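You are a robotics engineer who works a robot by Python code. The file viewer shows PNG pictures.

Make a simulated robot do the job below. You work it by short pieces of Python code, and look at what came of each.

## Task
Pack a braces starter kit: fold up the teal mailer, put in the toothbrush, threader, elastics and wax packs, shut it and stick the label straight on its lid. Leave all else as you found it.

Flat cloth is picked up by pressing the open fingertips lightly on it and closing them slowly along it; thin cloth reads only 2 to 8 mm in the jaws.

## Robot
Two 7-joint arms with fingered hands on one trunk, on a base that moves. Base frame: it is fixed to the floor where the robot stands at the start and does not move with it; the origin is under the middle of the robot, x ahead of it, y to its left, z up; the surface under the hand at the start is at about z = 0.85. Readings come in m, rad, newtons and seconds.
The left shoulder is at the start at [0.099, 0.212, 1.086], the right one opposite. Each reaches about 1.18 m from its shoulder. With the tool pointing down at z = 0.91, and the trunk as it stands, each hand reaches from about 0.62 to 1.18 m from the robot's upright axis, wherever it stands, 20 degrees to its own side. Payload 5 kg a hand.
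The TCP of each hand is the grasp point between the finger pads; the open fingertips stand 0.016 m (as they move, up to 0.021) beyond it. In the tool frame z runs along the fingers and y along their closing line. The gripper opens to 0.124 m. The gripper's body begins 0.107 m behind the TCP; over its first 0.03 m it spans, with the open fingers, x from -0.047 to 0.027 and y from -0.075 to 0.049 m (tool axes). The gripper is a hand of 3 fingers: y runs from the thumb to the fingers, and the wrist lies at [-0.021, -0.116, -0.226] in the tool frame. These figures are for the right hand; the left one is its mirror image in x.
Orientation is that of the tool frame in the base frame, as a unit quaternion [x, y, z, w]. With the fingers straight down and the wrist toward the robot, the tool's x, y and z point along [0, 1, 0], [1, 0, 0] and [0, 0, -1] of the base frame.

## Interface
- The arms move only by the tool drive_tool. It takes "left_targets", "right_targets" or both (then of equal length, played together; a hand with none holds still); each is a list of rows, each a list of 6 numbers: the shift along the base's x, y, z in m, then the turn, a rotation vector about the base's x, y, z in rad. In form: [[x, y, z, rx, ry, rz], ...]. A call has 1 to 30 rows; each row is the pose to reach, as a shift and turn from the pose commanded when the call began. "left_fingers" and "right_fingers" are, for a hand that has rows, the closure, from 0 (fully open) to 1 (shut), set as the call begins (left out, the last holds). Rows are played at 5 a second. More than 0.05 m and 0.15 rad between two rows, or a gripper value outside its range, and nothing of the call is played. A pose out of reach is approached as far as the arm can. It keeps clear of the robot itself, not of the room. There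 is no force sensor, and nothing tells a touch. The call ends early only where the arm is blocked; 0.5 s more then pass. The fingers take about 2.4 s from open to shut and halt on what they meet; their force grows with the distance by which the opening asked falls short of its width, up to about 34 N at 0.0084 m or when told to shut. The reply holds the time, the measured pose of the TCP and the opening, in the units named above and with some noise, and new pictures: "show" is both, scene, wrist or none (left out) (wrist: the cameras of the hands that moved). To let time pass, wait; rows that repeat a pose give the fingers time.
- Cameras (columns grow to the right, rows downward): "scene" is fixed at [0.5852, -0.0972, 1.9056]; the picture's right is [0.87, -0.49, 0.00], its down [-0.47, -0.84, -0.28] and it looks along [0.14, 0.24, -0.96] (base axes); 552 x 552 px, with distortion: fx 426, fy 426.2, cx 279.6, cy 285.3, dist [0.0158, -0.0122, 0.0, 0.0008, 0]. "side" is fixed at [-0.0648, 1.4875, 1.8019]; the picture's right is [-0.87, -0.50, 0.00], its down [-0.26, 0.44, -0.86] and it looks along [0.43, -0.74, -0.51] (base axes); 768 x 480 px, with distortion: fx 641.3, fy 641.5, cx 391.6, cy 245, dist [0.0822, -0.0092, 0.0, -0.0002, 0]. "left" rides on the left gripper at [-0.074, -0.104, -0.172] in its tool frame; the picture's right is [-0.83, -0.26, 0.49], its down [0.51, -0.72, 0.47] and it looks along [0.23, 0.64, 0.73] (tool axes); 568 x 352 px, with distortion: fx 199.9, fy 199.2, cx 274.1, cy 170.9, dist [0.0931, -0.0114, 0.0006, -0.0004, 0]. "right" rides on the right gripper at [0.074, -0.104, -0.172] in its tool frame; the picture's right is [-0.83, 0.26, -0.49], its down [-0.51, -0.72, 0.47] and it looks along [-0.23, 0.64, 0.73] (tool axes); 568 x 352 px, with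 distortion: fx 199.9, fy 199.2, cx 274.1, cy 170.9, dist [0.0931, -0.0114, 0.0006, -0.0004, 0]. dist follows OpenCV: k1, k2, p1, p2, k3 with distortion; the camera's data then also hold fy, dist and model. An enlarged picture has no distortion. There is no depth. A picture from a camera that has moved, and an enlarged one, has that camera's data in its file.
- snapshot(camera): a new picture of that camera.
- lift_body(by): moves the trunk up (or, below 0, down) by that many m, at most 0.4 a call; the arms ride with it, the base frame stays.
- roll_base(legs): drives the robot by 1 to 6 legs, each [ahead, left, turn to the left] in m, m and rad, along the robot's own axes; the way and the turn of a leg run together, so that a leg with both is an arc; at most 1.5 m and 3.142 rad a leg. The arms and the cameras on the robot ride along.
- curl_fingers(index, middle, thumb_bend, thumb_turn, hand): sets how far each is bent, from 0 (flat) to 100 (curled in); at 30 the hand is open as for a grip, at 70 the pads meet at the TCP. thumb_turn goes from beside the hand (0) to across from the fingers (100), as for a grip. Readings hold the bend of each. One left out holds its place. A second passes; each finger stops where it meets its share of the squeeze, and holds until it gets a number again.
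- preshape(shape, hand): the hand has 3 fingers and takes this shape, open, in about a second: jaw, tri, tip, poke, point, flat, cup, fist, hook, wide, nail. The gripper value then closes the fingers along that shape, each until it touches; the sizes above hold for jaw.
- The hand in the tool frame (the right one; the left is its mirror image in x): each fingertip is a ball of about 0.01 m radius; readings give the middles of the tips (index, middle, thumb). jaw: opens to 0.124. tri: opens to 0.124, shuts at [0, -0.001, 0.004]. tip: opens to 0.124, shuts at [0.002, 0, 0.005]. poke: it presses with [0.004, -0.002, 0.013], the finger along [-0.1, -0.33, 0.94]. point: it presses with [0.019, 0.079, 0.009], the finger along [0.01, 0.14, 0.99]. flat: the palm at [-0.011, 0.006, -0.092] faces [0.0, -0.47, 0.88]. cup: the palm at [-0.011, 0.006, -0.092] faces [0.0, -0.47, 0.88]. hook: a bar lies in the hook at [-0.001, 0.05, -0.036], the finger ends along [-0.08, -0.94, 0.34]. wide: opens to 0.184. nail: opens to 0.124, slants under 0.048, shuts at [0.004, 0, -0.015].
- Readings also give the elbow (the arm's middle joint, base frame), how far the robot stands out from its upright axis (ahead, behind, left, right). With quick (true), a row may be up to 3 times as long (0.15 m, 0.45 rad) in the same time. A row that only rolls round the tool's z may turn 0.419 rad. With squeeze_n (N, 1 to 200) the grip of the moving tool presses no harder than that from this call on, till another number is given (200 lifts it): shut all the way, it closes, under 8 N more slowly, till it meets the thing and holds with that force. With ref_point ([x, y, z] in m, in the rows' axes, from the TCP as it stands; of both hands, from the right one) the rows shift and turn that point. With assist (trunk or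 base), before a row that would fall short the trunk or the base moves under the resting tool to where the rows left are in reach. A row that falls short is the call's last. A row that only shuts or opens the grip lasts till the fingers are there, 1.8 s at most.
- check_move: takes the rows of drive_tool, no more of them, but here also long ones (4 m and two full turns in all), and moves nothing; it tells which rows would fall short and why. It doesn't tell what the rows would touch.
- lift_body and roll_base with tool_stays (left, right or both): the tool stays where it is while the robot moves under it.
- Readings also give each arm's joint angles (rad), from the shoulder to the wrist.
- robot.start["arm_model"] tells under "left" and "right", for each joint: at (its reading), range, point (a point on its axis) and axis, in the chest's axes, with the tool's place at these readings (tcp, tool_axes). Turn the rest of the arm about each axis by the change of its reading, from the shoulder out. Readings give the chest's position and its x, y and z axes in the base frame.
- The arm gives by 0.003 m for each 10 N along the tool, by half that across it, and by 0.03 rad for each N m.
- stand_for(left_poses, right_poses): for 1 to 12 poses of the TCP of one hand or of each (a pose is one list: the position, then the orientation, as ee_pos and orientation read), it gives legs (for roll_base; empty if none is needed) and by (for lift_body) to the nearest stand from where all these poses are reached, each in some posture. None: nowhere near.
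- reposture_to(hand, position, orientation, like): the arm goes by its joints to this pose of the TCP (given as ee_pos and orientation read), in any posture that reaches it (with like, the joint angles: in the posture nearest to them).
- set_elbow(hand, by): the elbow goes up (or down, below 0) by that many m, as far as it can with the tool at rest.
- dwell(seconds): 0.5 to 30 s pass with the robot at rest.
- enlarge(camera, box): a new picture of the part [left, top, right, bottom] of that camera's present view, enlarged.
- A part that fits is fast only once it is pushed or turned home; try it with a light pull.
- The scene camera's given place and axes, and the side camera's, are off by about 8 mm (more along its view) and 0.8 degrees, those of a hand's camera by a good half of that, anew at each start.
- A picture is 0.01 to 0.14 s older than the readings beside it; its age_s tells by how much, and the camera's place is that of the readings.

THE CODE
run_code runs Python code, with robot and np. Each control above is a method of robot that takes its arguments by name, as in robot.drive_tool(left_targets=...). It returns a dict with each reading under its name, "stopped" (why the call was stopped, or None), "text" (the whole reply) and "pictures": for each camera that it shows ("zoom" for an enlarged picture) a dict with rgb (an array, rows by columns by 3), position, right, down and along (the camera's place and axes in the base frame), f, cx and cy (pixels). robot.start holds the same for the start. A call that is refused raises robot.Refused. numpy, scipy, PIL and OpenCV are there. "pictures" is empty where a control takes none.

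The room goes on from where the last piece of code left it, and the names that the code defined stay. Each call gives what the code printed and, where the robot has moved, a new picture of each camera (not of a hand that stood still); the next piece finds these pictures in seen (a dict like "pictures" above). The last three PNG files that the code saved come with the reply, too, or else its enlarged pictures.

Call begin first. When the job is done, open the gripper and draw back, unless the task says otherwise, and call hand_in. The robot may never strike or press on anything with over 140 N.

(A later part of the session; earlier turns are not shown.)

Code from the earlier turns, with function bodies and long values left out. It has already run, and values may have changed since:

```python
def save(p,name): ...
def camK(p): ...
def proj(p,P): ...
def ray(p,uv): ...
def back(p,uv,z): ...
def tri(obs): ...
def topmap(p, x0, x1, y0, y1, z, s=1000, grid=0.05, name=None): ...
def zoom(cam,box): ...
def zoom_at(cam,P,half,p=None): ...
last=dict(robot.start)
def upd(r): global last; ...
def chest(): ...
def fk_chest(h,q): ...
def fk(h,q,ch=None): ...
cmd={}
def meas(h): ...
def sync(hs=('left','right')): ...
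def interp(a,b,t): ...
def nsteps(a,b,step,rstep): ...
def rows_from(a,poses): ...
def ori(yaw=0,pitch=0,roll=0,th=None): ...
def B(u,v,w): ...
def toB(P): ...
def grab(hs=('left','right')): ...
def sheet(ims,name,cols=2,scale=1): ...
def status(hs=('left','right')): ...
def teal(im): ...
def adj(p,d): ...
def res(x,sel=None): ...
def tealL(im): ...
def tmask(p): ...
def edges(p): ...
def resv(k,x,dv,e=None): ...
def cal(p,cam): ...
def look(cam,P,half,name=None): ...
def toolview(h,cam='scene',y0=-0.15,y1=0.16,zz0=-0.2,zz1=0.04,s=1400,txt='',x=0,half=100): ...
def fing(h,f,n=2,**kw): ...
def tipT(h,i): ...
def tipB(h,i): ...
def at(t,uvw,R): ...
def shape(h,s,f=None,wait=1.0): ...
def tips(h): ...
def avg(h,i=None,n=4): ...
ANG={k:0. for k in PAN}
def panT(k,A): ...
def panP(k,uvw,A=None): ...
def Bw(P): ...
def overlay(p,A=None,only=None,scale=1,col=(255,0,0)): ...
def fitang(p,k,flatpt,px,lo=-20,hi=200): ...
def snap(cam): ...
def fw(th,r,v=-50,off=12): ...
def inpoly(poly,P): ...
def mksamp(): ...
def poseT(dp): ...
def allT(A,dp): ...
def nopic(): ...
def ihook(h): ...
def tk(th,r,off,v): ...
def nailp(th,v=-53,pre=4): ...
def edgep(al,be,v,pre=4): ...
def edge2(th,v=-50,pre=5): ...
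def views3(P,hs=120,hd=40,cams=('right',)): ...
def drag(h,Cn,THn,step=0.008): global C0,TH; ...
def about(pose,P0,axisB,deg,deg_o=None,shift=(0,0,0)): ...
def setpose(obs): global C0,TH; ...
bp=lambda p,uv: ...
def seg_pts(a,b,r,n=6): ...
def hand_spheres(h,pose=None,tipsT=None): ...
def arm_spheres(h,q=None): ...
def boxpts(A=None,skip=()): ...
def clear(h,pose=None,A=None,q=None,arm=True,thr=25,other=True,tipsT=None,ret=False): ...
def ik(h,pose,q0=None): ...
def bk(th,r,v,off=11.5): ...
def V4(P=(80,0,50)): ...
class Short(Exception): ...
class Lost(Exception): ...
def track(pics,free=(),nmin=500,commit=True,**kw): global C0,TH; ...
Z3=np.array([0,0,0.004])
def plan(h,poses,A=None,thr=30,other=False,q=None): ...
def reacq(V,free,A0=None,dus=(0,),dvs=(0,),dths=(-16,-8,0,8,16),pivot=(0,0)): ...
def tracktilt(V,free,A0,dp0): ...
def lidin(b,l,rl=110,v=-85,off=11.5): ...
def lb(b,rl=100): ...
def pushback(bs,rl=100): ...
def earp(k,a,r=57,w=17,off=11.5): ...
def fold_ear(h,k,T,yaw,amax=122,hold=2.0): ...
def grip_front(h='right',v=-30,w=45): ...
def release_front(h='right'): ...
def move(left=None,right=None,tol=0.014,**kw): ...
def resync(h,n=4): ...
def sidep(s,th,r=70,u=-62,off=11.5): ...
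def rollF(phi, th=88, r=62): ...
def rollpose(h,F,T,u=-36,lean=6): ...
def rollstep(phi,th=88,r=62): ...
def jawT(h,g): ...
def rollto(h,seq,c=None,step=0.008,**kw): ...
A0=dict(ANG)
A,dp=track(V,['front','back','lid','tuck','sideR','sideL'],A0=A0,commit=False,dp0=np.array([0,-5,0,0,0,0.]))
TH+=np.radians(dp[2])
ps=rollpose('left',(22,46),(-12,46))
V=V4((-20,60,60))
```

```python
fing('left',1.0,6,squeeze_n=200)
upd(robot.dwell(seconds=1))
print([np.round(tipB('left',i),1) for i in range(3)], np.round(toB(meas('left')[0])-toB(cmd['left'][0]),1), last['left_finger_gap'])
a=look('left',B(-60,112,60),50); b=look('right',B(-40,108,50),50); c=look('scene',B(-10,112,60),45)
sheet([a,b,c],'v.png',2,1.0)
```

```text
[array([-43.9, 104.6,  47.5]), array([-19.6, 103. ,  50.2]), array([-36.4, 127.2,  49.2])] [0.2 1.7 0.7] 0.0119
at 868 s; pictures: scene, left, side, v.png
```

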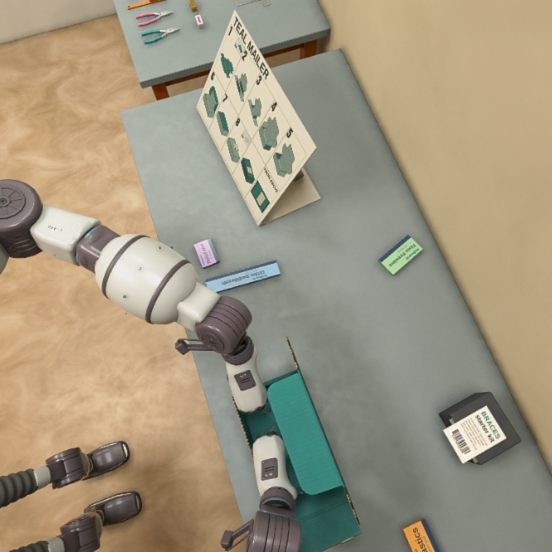

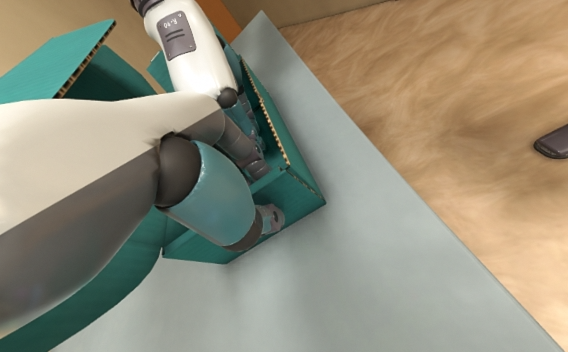

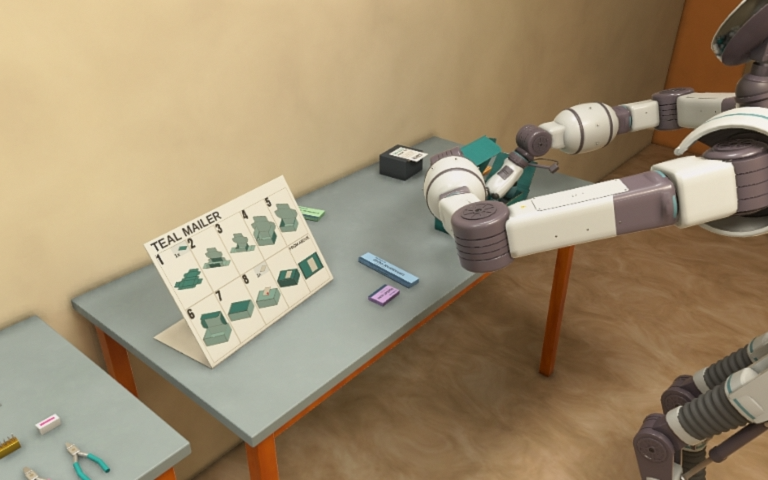

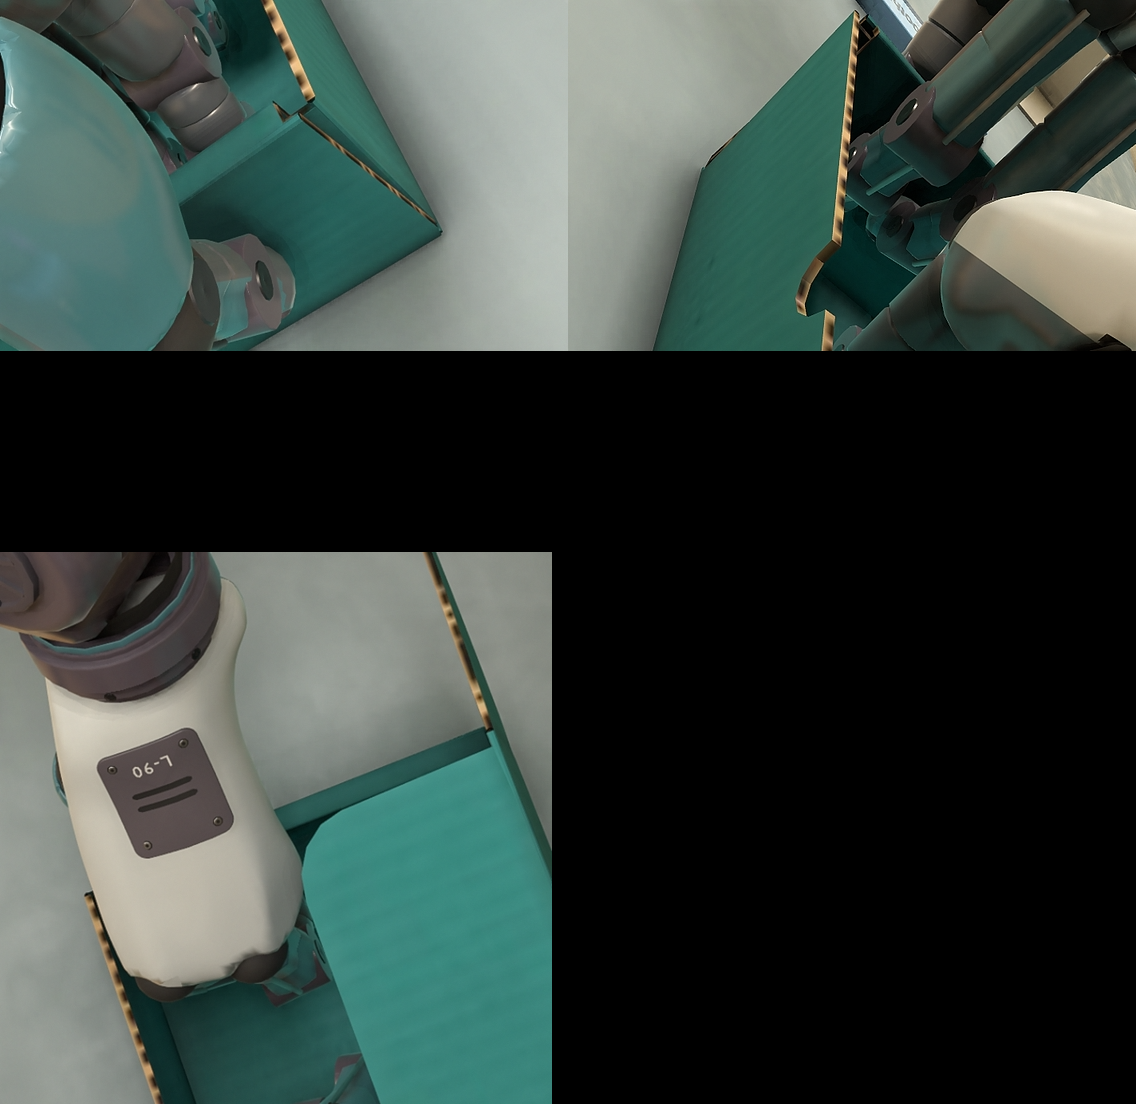

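```python
fing('left',0.72,6,squeeze_n=200)
print([np.round(tipB('left',i),1) for i in range(3)])
p,R=cmd['left']
move(left=(p+np.array([0,0,0.03]),R),step=0.006,hold=1,quiet=True)
print(np.round(toB(meas('left')[0])-toB(cmd['left'][0]),1))
ps=rollpose('left',(10,135),(-40,135))[0]
move(left=[(p+np.array([0,0,0.07]),R),ps],step=0.012,hold=1,quiet=True)
V=V4((-20,60,60))
A0=dict(ANG); A0.update(sideL=90,topL=90,inL=90)
A,dp=track(V,['front','back','lid','tuck','sideR','sideL','inL'],A0=A0,commit=False) 
sheet([overlay(v,A) for v in V],'v.png',2,1.0)
```

```text
[array([-44.1,  85.7,  45.5]), array([-20.1,  86. ,  47.1]), array([-35.9, 141.7,  45.9])]
[ 0.1 -1.2  1.8]
dp [ 0.3 -4.3 -0.1  0.   0.   0. ] {'front': (88.2, 0.2), 'back': (86.7, 0.3), 'lid': (10.8, 0.5), 'tuck': (102.6, 0.3), 'sideR': (58.4, 0.1), 'sideL': (86.4, 0.5), 'inL': (98.9, 0.2)} n 527 med 0.61
at 874 s; pictures: scene, left, side, v.png
```

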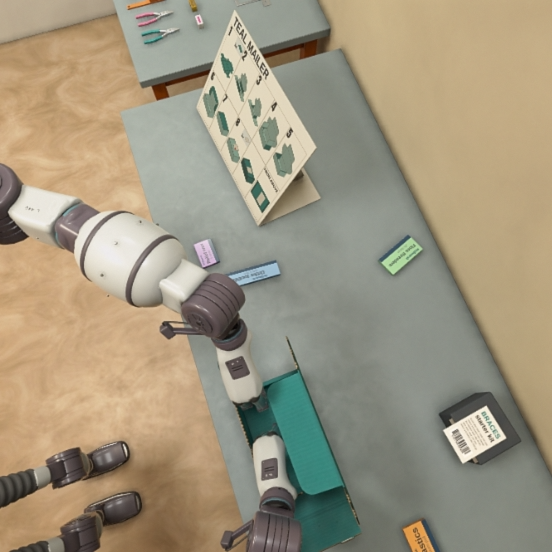

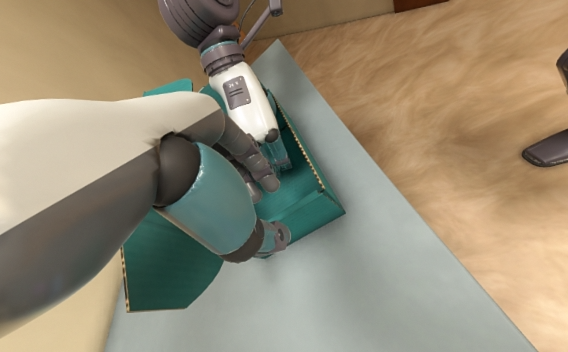

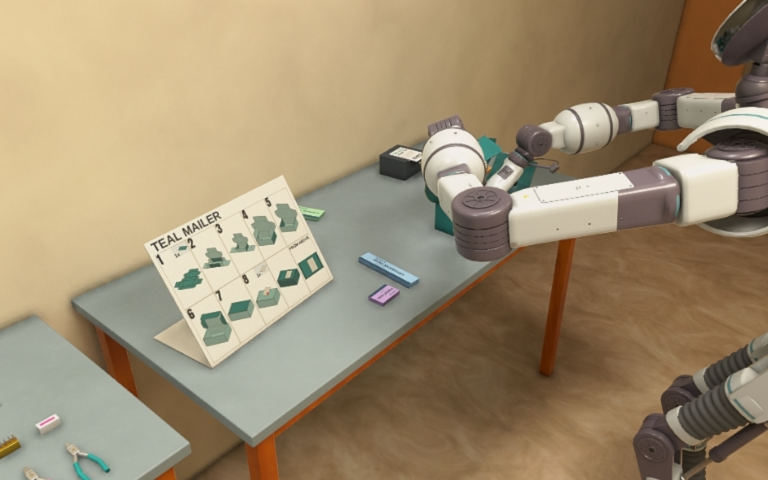

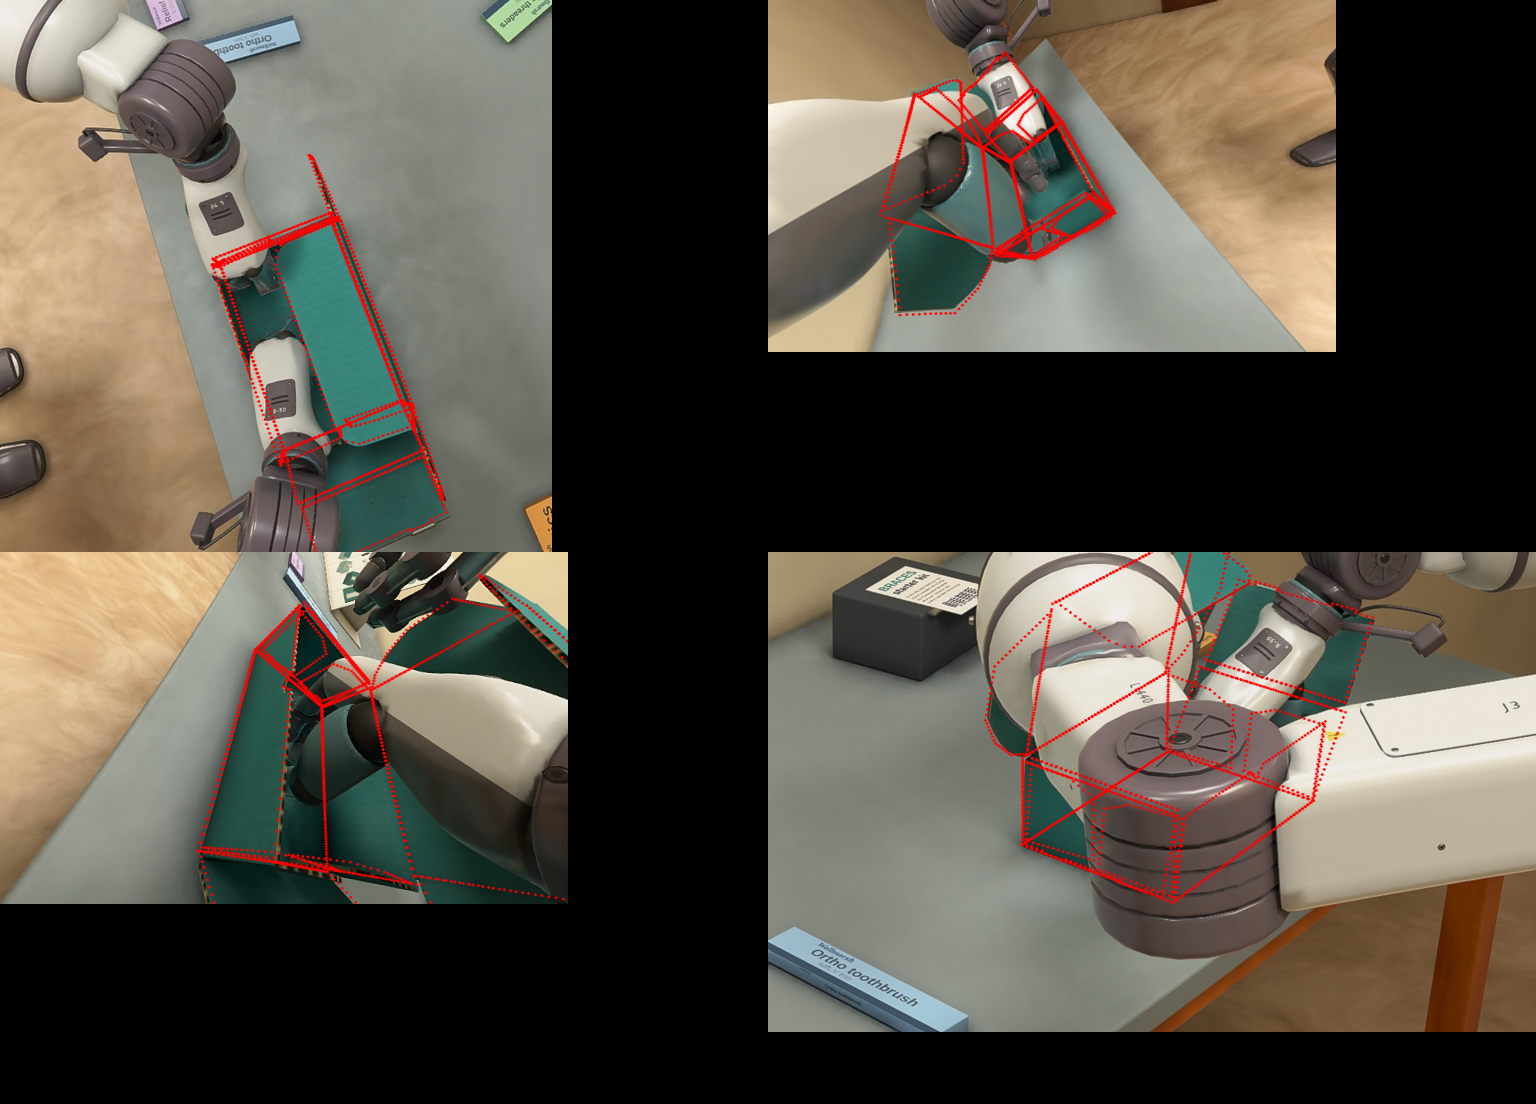

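```python
C0=B(dp[0],dp[1],0); TH+=np.radians(dp[2]); ANG.update(A); ANG.update(sideL=89,topL=90,inL=91)
print(C0,np.degrees(TH))
gl=rollpose('left',(20,56),(-12,56),u=-30)[0]
up=(gl[0]+np.array([0,0,0.06]),gl[1])
p,R=cmd['right']; zt=R.as_matrix()[:,2]
W=[(p-0.01*zt,R),(p-0.08*zt,R),(p-0.16*zt,R),(p-0.22*zt+ (B(0,-40,0)-B(0,0,0)),R)]
st=rollpose('right',*rollstep(0,50))[0]
out=B(0,-40,0)-B(0,0,0)
W+=[at(Z3,(-60,-220,230),ori(88,15,-10)),(st[0]+out+np.array([0,0,0.10]),st[1]),(st[0]+out,st[1]),st]
plan('right',W,ANG,thr=25,other=True)
print(robot.check_move(right_targets=rows_from(cmd['right'],W))['text'])
seqs=[(0,50),(0,70),(0,84),(15,88),(30,88),(45,88),(62,88),(90,88),(112,89),(135,90),(150,90)]
Wr=[rollpose('right',*rollstep(*s))[0] for s in seqs]
for s,w in zip(seqs,Wr):
    q,e,er=ik('right',w); print(s,np.round(q,2),round(e,1))
nopic()
```

```text
[ 0.5797 -0.1554  0.851 ] -8.962879309652905
0 [ 1.62  0.75 -1.48  1.77  1.34 -0.79 -0.49] 0.0 right clear: index-base:4 thumb-base:4 index-table:5 thumb-table:6 middle-base:10 middle-table:11 thumb-front:12 index-front:20 wrist-tuck:22
1 [ 1.69  0.78 -1.45  1.87  1.37 -0.87 -0.42] 0.0 right clear: thumb-front:16 index-front:20
2 [ 1.78  0.8  -1.41  1.95  1.43 -0.96 -0.35] 0.0 right clear: 
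3 [ 1.84  0.88 -1.36  1.99  1.53 -1.02 -0.39] 0.0 right clear: 
4 [ 1.61  1.1  -1.1   1.75  2.12 -1.09 -1.11] 0.0 right clear: 
5 [ 1.33  1.04 -0.9   1.37  2.58 -1.31 -1.56] 0.0 right clear: 
6 [ 1.24  0.98 -0.92  1.27  2.57 -1.32 -1.71] 0.0 right clear: 
7 [ 1.23  0.97 -0.93  1.34  2.56 -1.24 -1.68] 0.0 right clear: 
every row is in reach
right fingertips at the last pose, as now bent (base frame): [[0.499, -0.391, 0.948], [0.522, -0.396, 0.95], [0.501, -0.423, 0.925]]
(0, 50) [ 1.11  0.9  -0.7   1.34  2.4  -1.31 -1.6 ] 0.0
(0, 70) [ 1.13  0.89 -0.71  1.44  2.38 -1.23 -1.51] 0.0
(0, 84) [ 1.14  0.87 -0.72  1.49  2.35 -1.17 -1.45] 0.0
(15, 88) [ 1.15  0.85 -0.73  1.52  2.32 -1.13 -1.42] 0.0
(30, 88) [ 1.15  0.83 -0.74  1.54  2.3  -1.11 -1.4 ] 0.0
(45, 88) [ 1.14  0.81 -0.75  1.54  2.28 -1.08 -1.4 ] 0.0
(62, 88) [ 1.13  0.79 -0.76  1.54  2.26 -1.07 -1.4 ] 0.0
(90, 88) [ 1.36  0.84 -1.04  1.62  2.07 -0.99 -1.22] 0.0
(112, 89) [ 1.53  0.83 -1.25  1.66  1.88 -0.99 -1.03] 0.0
(135, 90) [ 1.66  0.78 -1.41  1.67  1.68 -1.06 -0.85] 0.0
(150, 90) [ 1.69  0.76 -1.46  1.67  1.63 -1.08 -0.81] 0.0
at 874 s; pictures: scene, side, n.png
```

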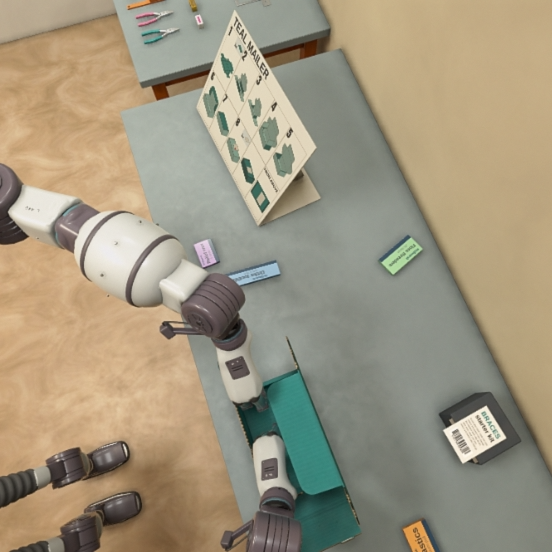

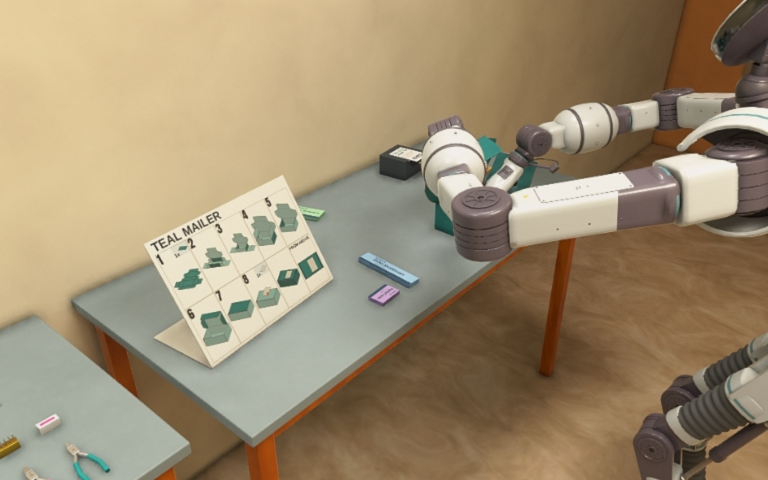

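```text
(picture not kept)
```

```python
nopic()
```

```text
at 874 s; pictures: n.png
```

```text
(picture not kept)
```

```python
move(right=W[:1],step=0.004,quiet=True)
move(right=W[1:6],step=0.025,rstep=0.1,quiet=True)
move(right=W[6],rf=0.467,step=0.02,quiet=True)
WL=[at(Z3,(-70,135,165),ori(-80,0,6)),at(Z3,(-110,90,170),ori(-35,0,0)),at(Z3,(-100,35,160),ori(0,0,0))]
plan('left',WL,thr=30,other=True)
move(left=WL,step=0.025,rstep=0.12,lf=0.55,quiet=True)
V=V4((0,0,60))
A,dp=track(V,['front','back','lid','tuck','sideR','sideL','inL','efR','ebR']) 
sheet([overlay(v,A) for v in V],'v.png',2,1.0)
```

```text
0 [ 1.77  0.93 -1.38  1.91  1.66 -1.01 -0.5 ] 0.0 left clear: 
1 [ 1.66  0.88 -1.28  2.17  1.03 -1.21  0.7 ] 0.0 left clear: 
2 [ 1.65  0.63 -1.31  2.15  0.74 -1.67  1.38] 0.0 left clear: 
dp [-0.1  0.7  0.3  0.   0.   0. ] {'front': (86.5, 0.1), 'back': (88.4, 0.3), 'lid': (7.4, 0.5), 'tuck': (106.9, 0.6), 'sideR': (55.4, 0.2), 'sideL': (86.6, 0.4), 'inL': (78.9, 0.7), 'efR': (88.2, 0.3), 'ebR': (93.2, 0.2)} n 613 med 0.56
at 885 s; pictures: scene, right, left, side, v.png
```

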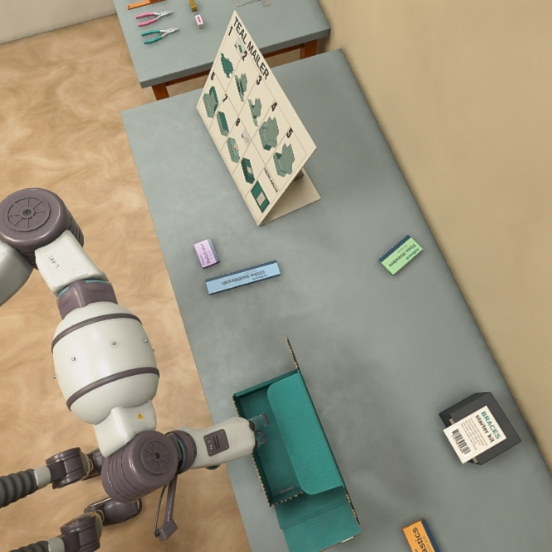

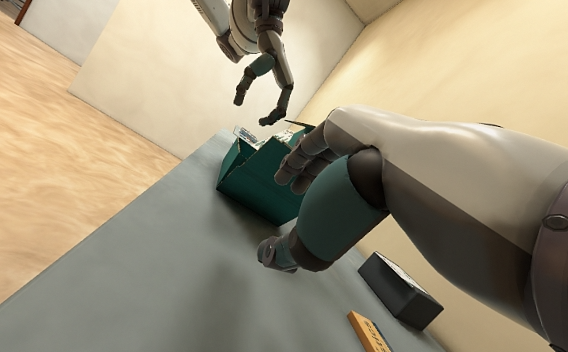

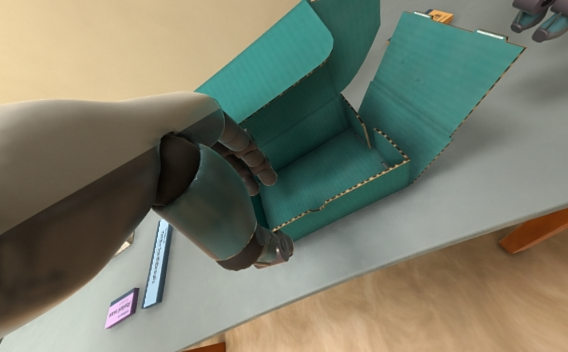

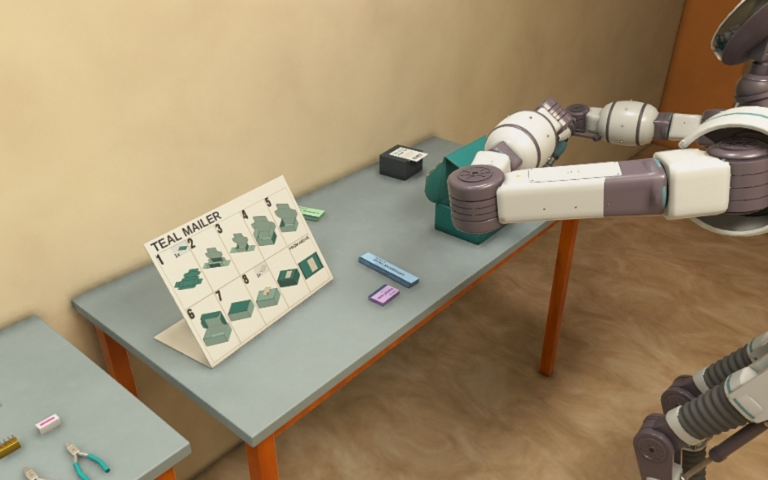

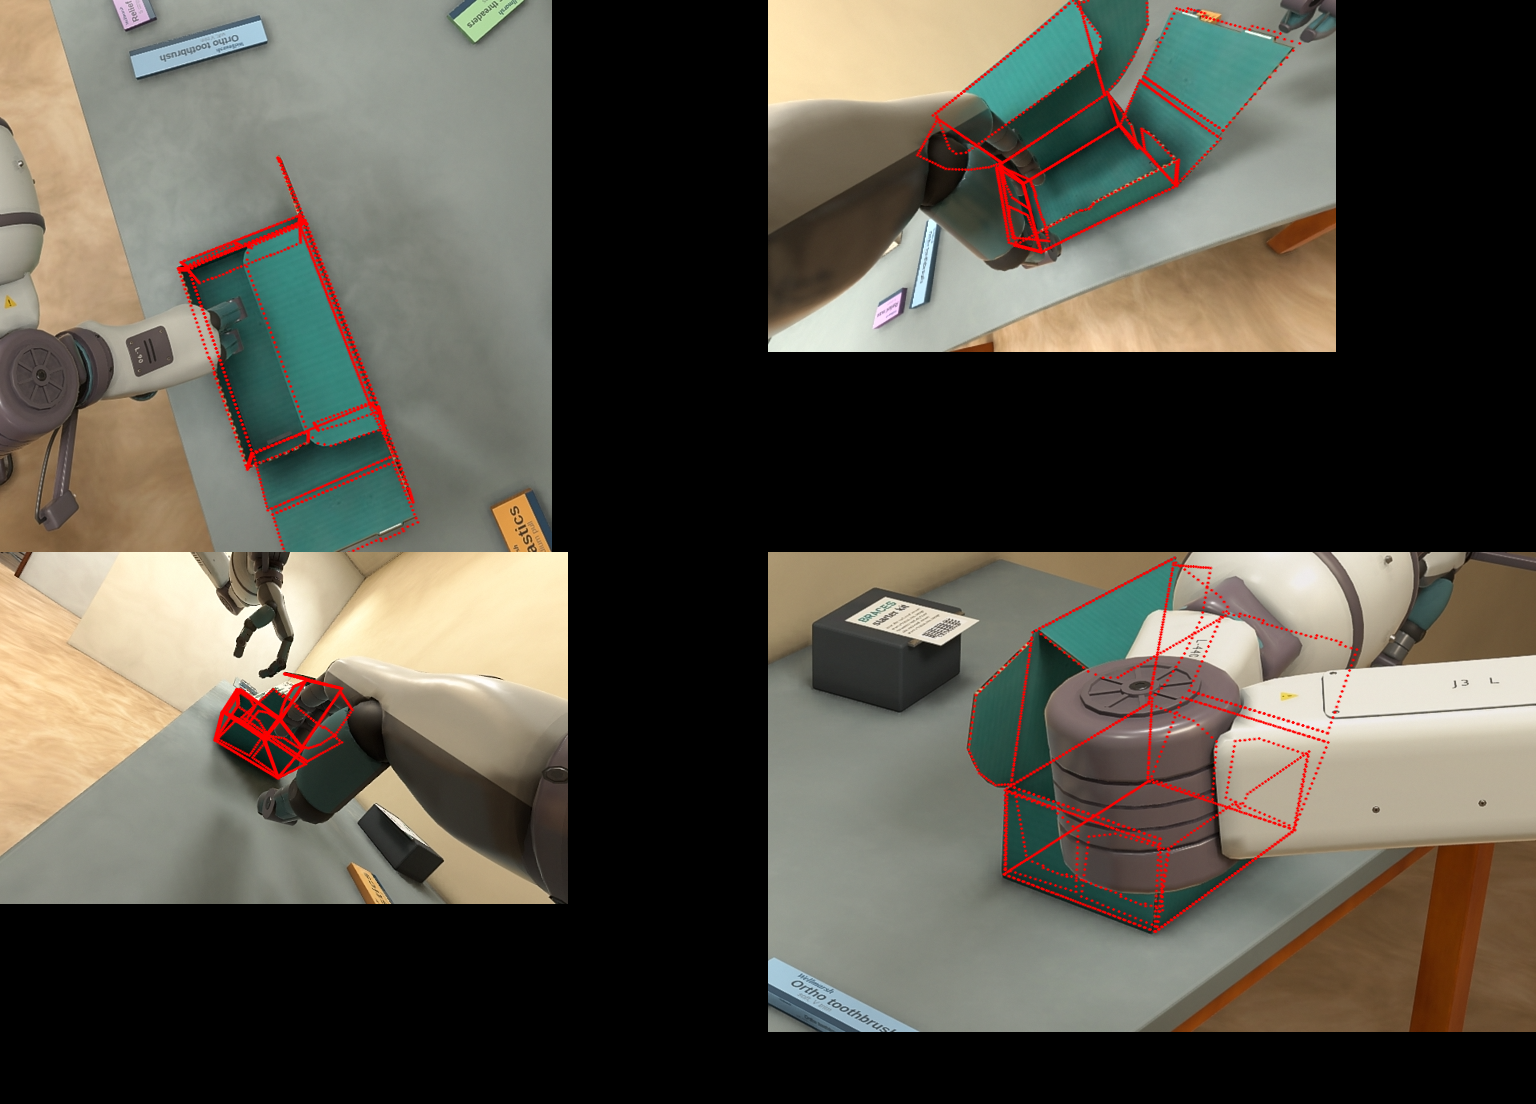

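```python
ANG.update(sideL=89,topL=90,inL=91)
grip_front('left',v=35,w=42)
p,R=cmd['left']; move(left=(p-np.array([0,0,0.001]),R),quiet=True)
st=rollpose('right',*rollstep(0,50))[0]
move(right=st,step=0.012,quiet=True)
rollto('right',[(0,60),(0,70),(0,78),(0,84)],c=-1)
V=V4((0,-60,60))
A0=dict(ANG); A0.update(sideR=84)
A,dp=track(V,['front','back','lid','tuck','sideR','inR'],A0=A0,commit=False) 
sheet([overlay(v,A) for v in V],'v.png',2,1.0)
```

```text
0 [ 1.77  0.65 -1.46  2.12  0.78 -1.58  1.46] 0.0 left clear: 
1 [ 1.7   0.64 -1.51  2.08  0.69 -1.51  1.47] 0.0 left clear: 
2 [ 1.64  0.64 -1.55  2.04  0.61 -1.45  1.48] 0.0 left clear: 
gap 0.0001
(0, 84) aim [[-28.0, 155.0], [-94.0, 99.0]] is [[-33, 158], [-36, 160], [-100, 102]] err [ 1.3 -6.   3.3]
dp [ 1.4 -6.  -0.5  0.   0.   0. ] {'front': (84.1, 0.3), 'back': (89.4, 0.4), 'lid': (7.6, 0.6), 'tuck': (110.4, 0.9), 'sideR': (84.3, 0.6), 'inR': (7.9, 2.0)} n 145 med 0.67
at 896 s; pictures: scene, right, left, side, v.png
```

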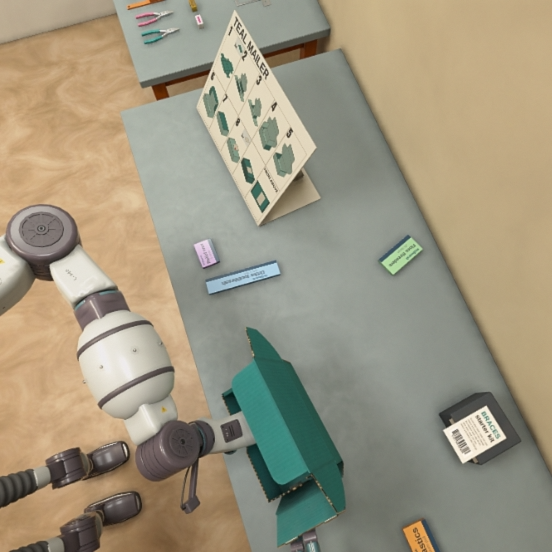

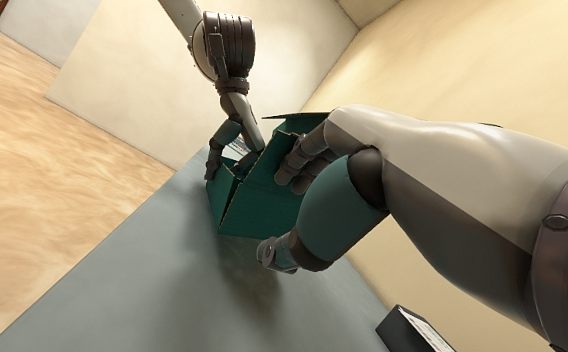

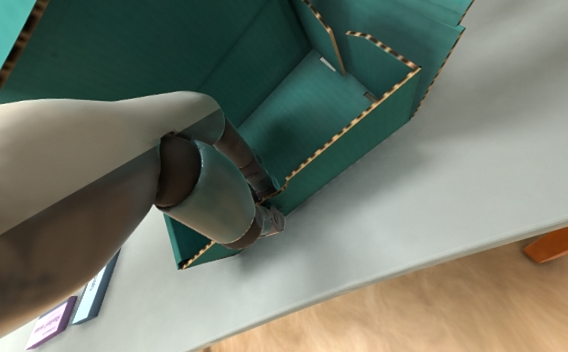

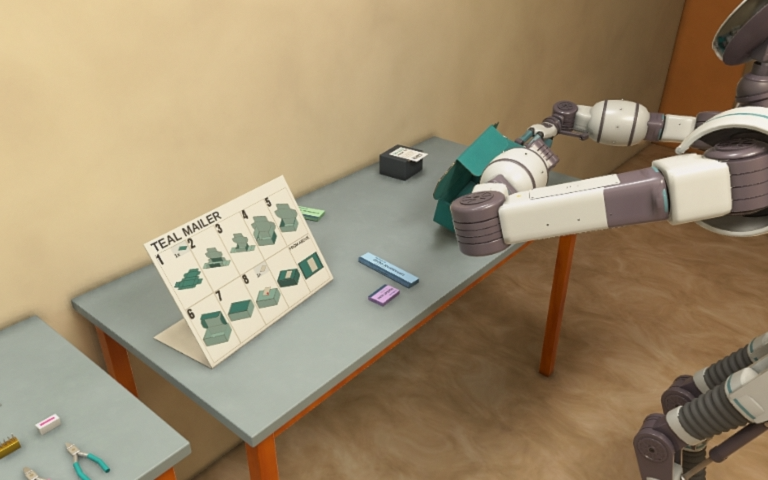

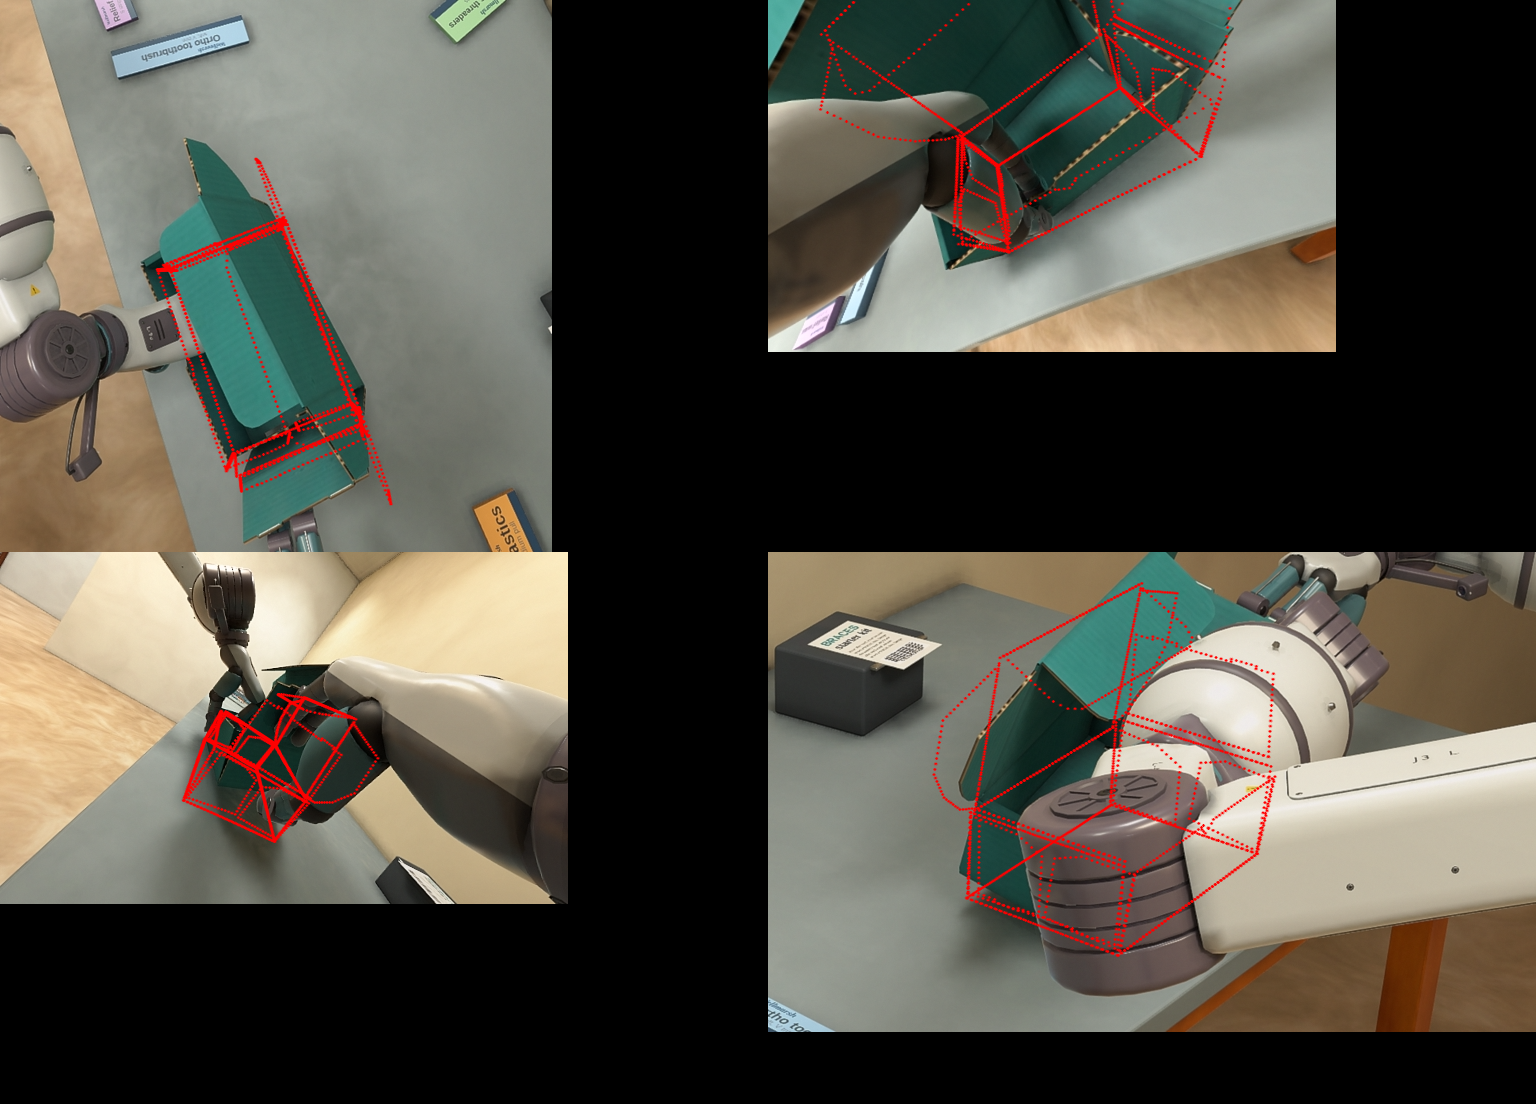

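```python
rollto('right',[(0,78),(0,70),(0,60),(0,50)],c=-1,step=0.006)
move(right=W[6],step=0.012,quiet=True)
V=V4((0,-30,60))
sheet([overlay(v) for v in V],'v.png',2,1.0)
```

```text
(0, 50) aim [[-109.0, 113.0], [-174.0, 58.0]] is [[-109, 112], [-110, 114], [-177, 58]] err [ 1.1 -1.3 -0.2]
at 901 s; pictures: scene, right, left, side, v.png
```

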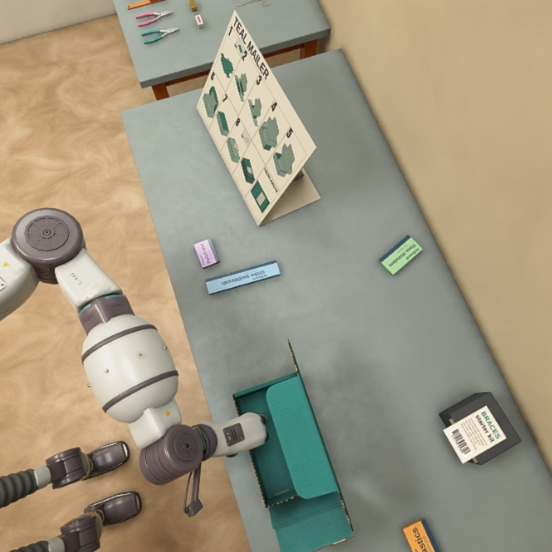

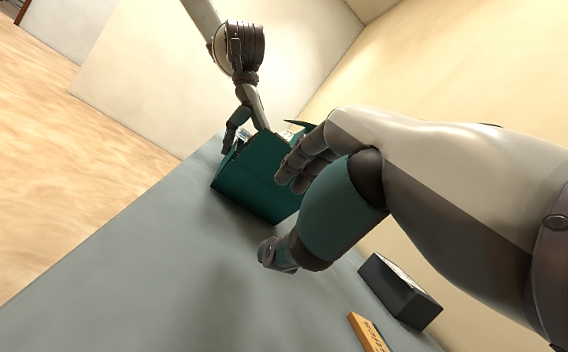

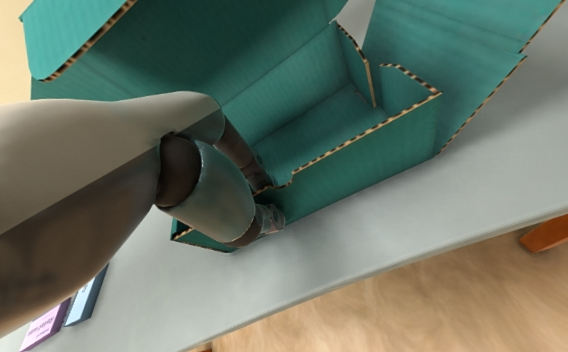

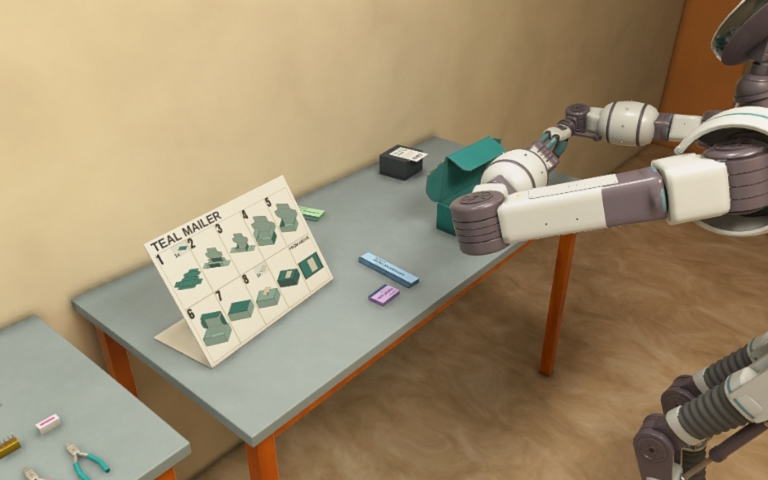

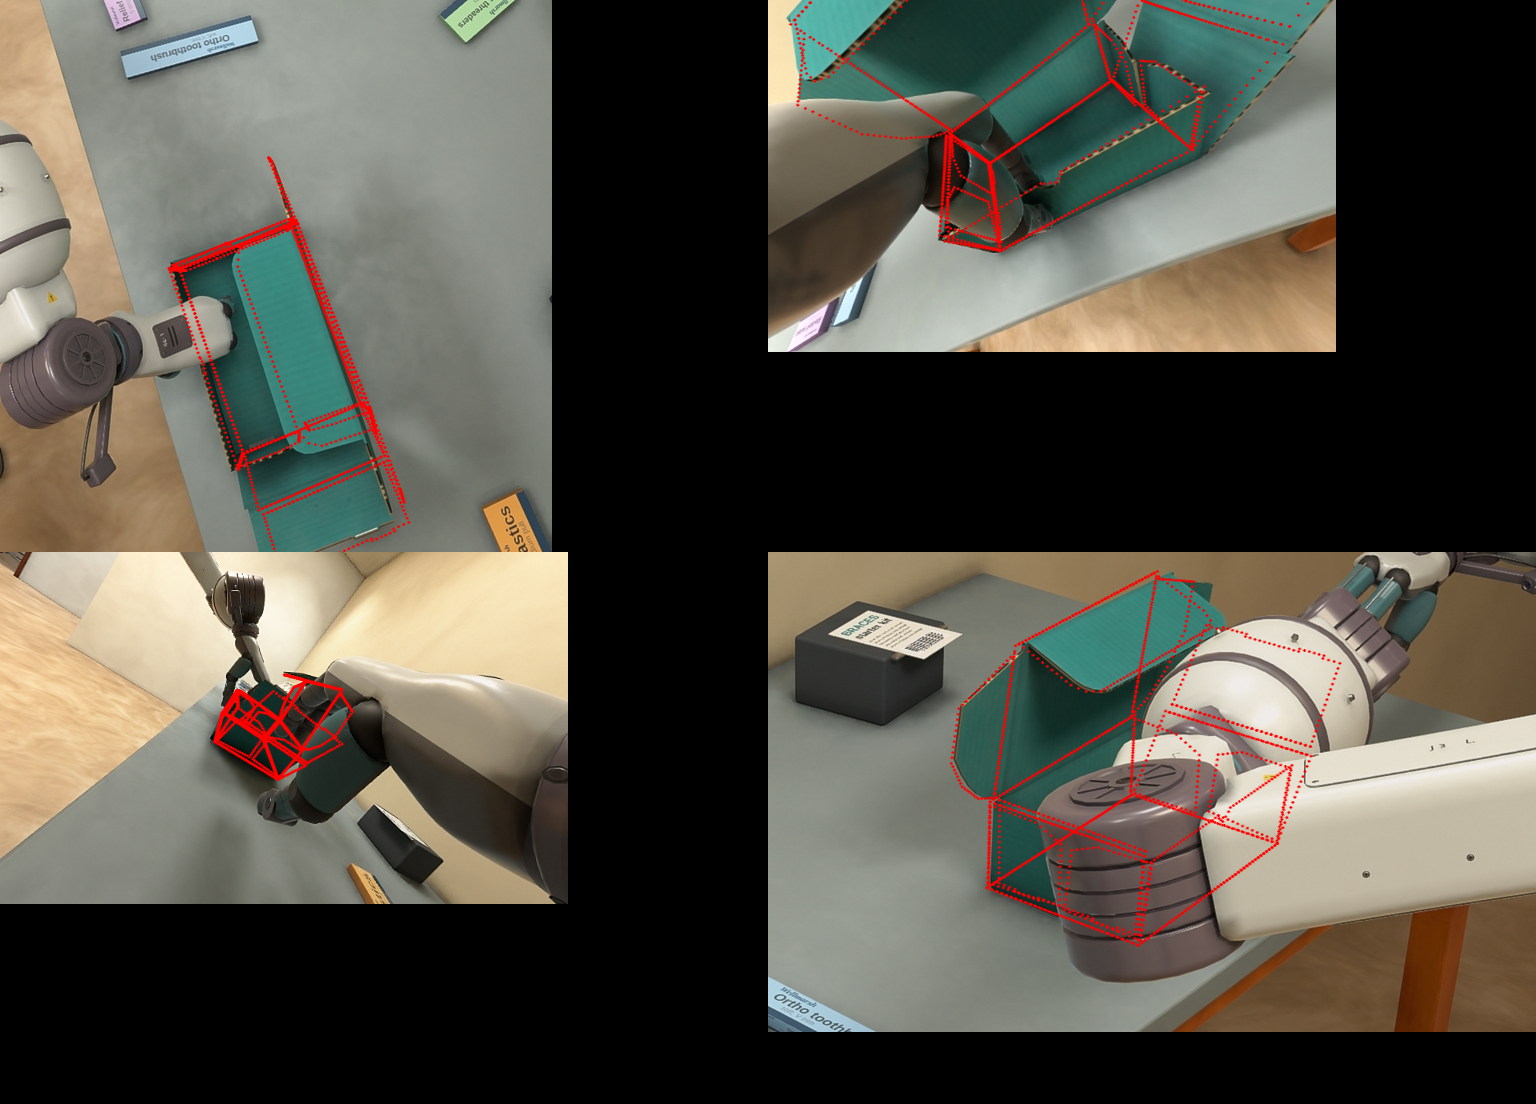

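```python
release_front('left')
V=V4((0,0,60))
A,dp=track(V,['front','back','lid','tuck','sideR','efR','ebR'],commit=False,dp0=np.array([-3,0,-2,0,0,0.])) 
sheet([overlay(v,A) for v in V],'v.png',2,1.0)
```

```text
dp [-7.4 -2.9 -2.4  0.   0.   0. ] {'front': (89.7, 0.1), 'back': (87.7, 0.3), 'lid': (8.6, 0.5), 'tuck': (105.3, 0.5), 'sideR': (60.7, 0.1), 'efR': (88.8, 0.3), 'ebR': (94.3, 0.2)} n 604 med 0.41
at 906 s; pictures: scene, left, side, v.png
```

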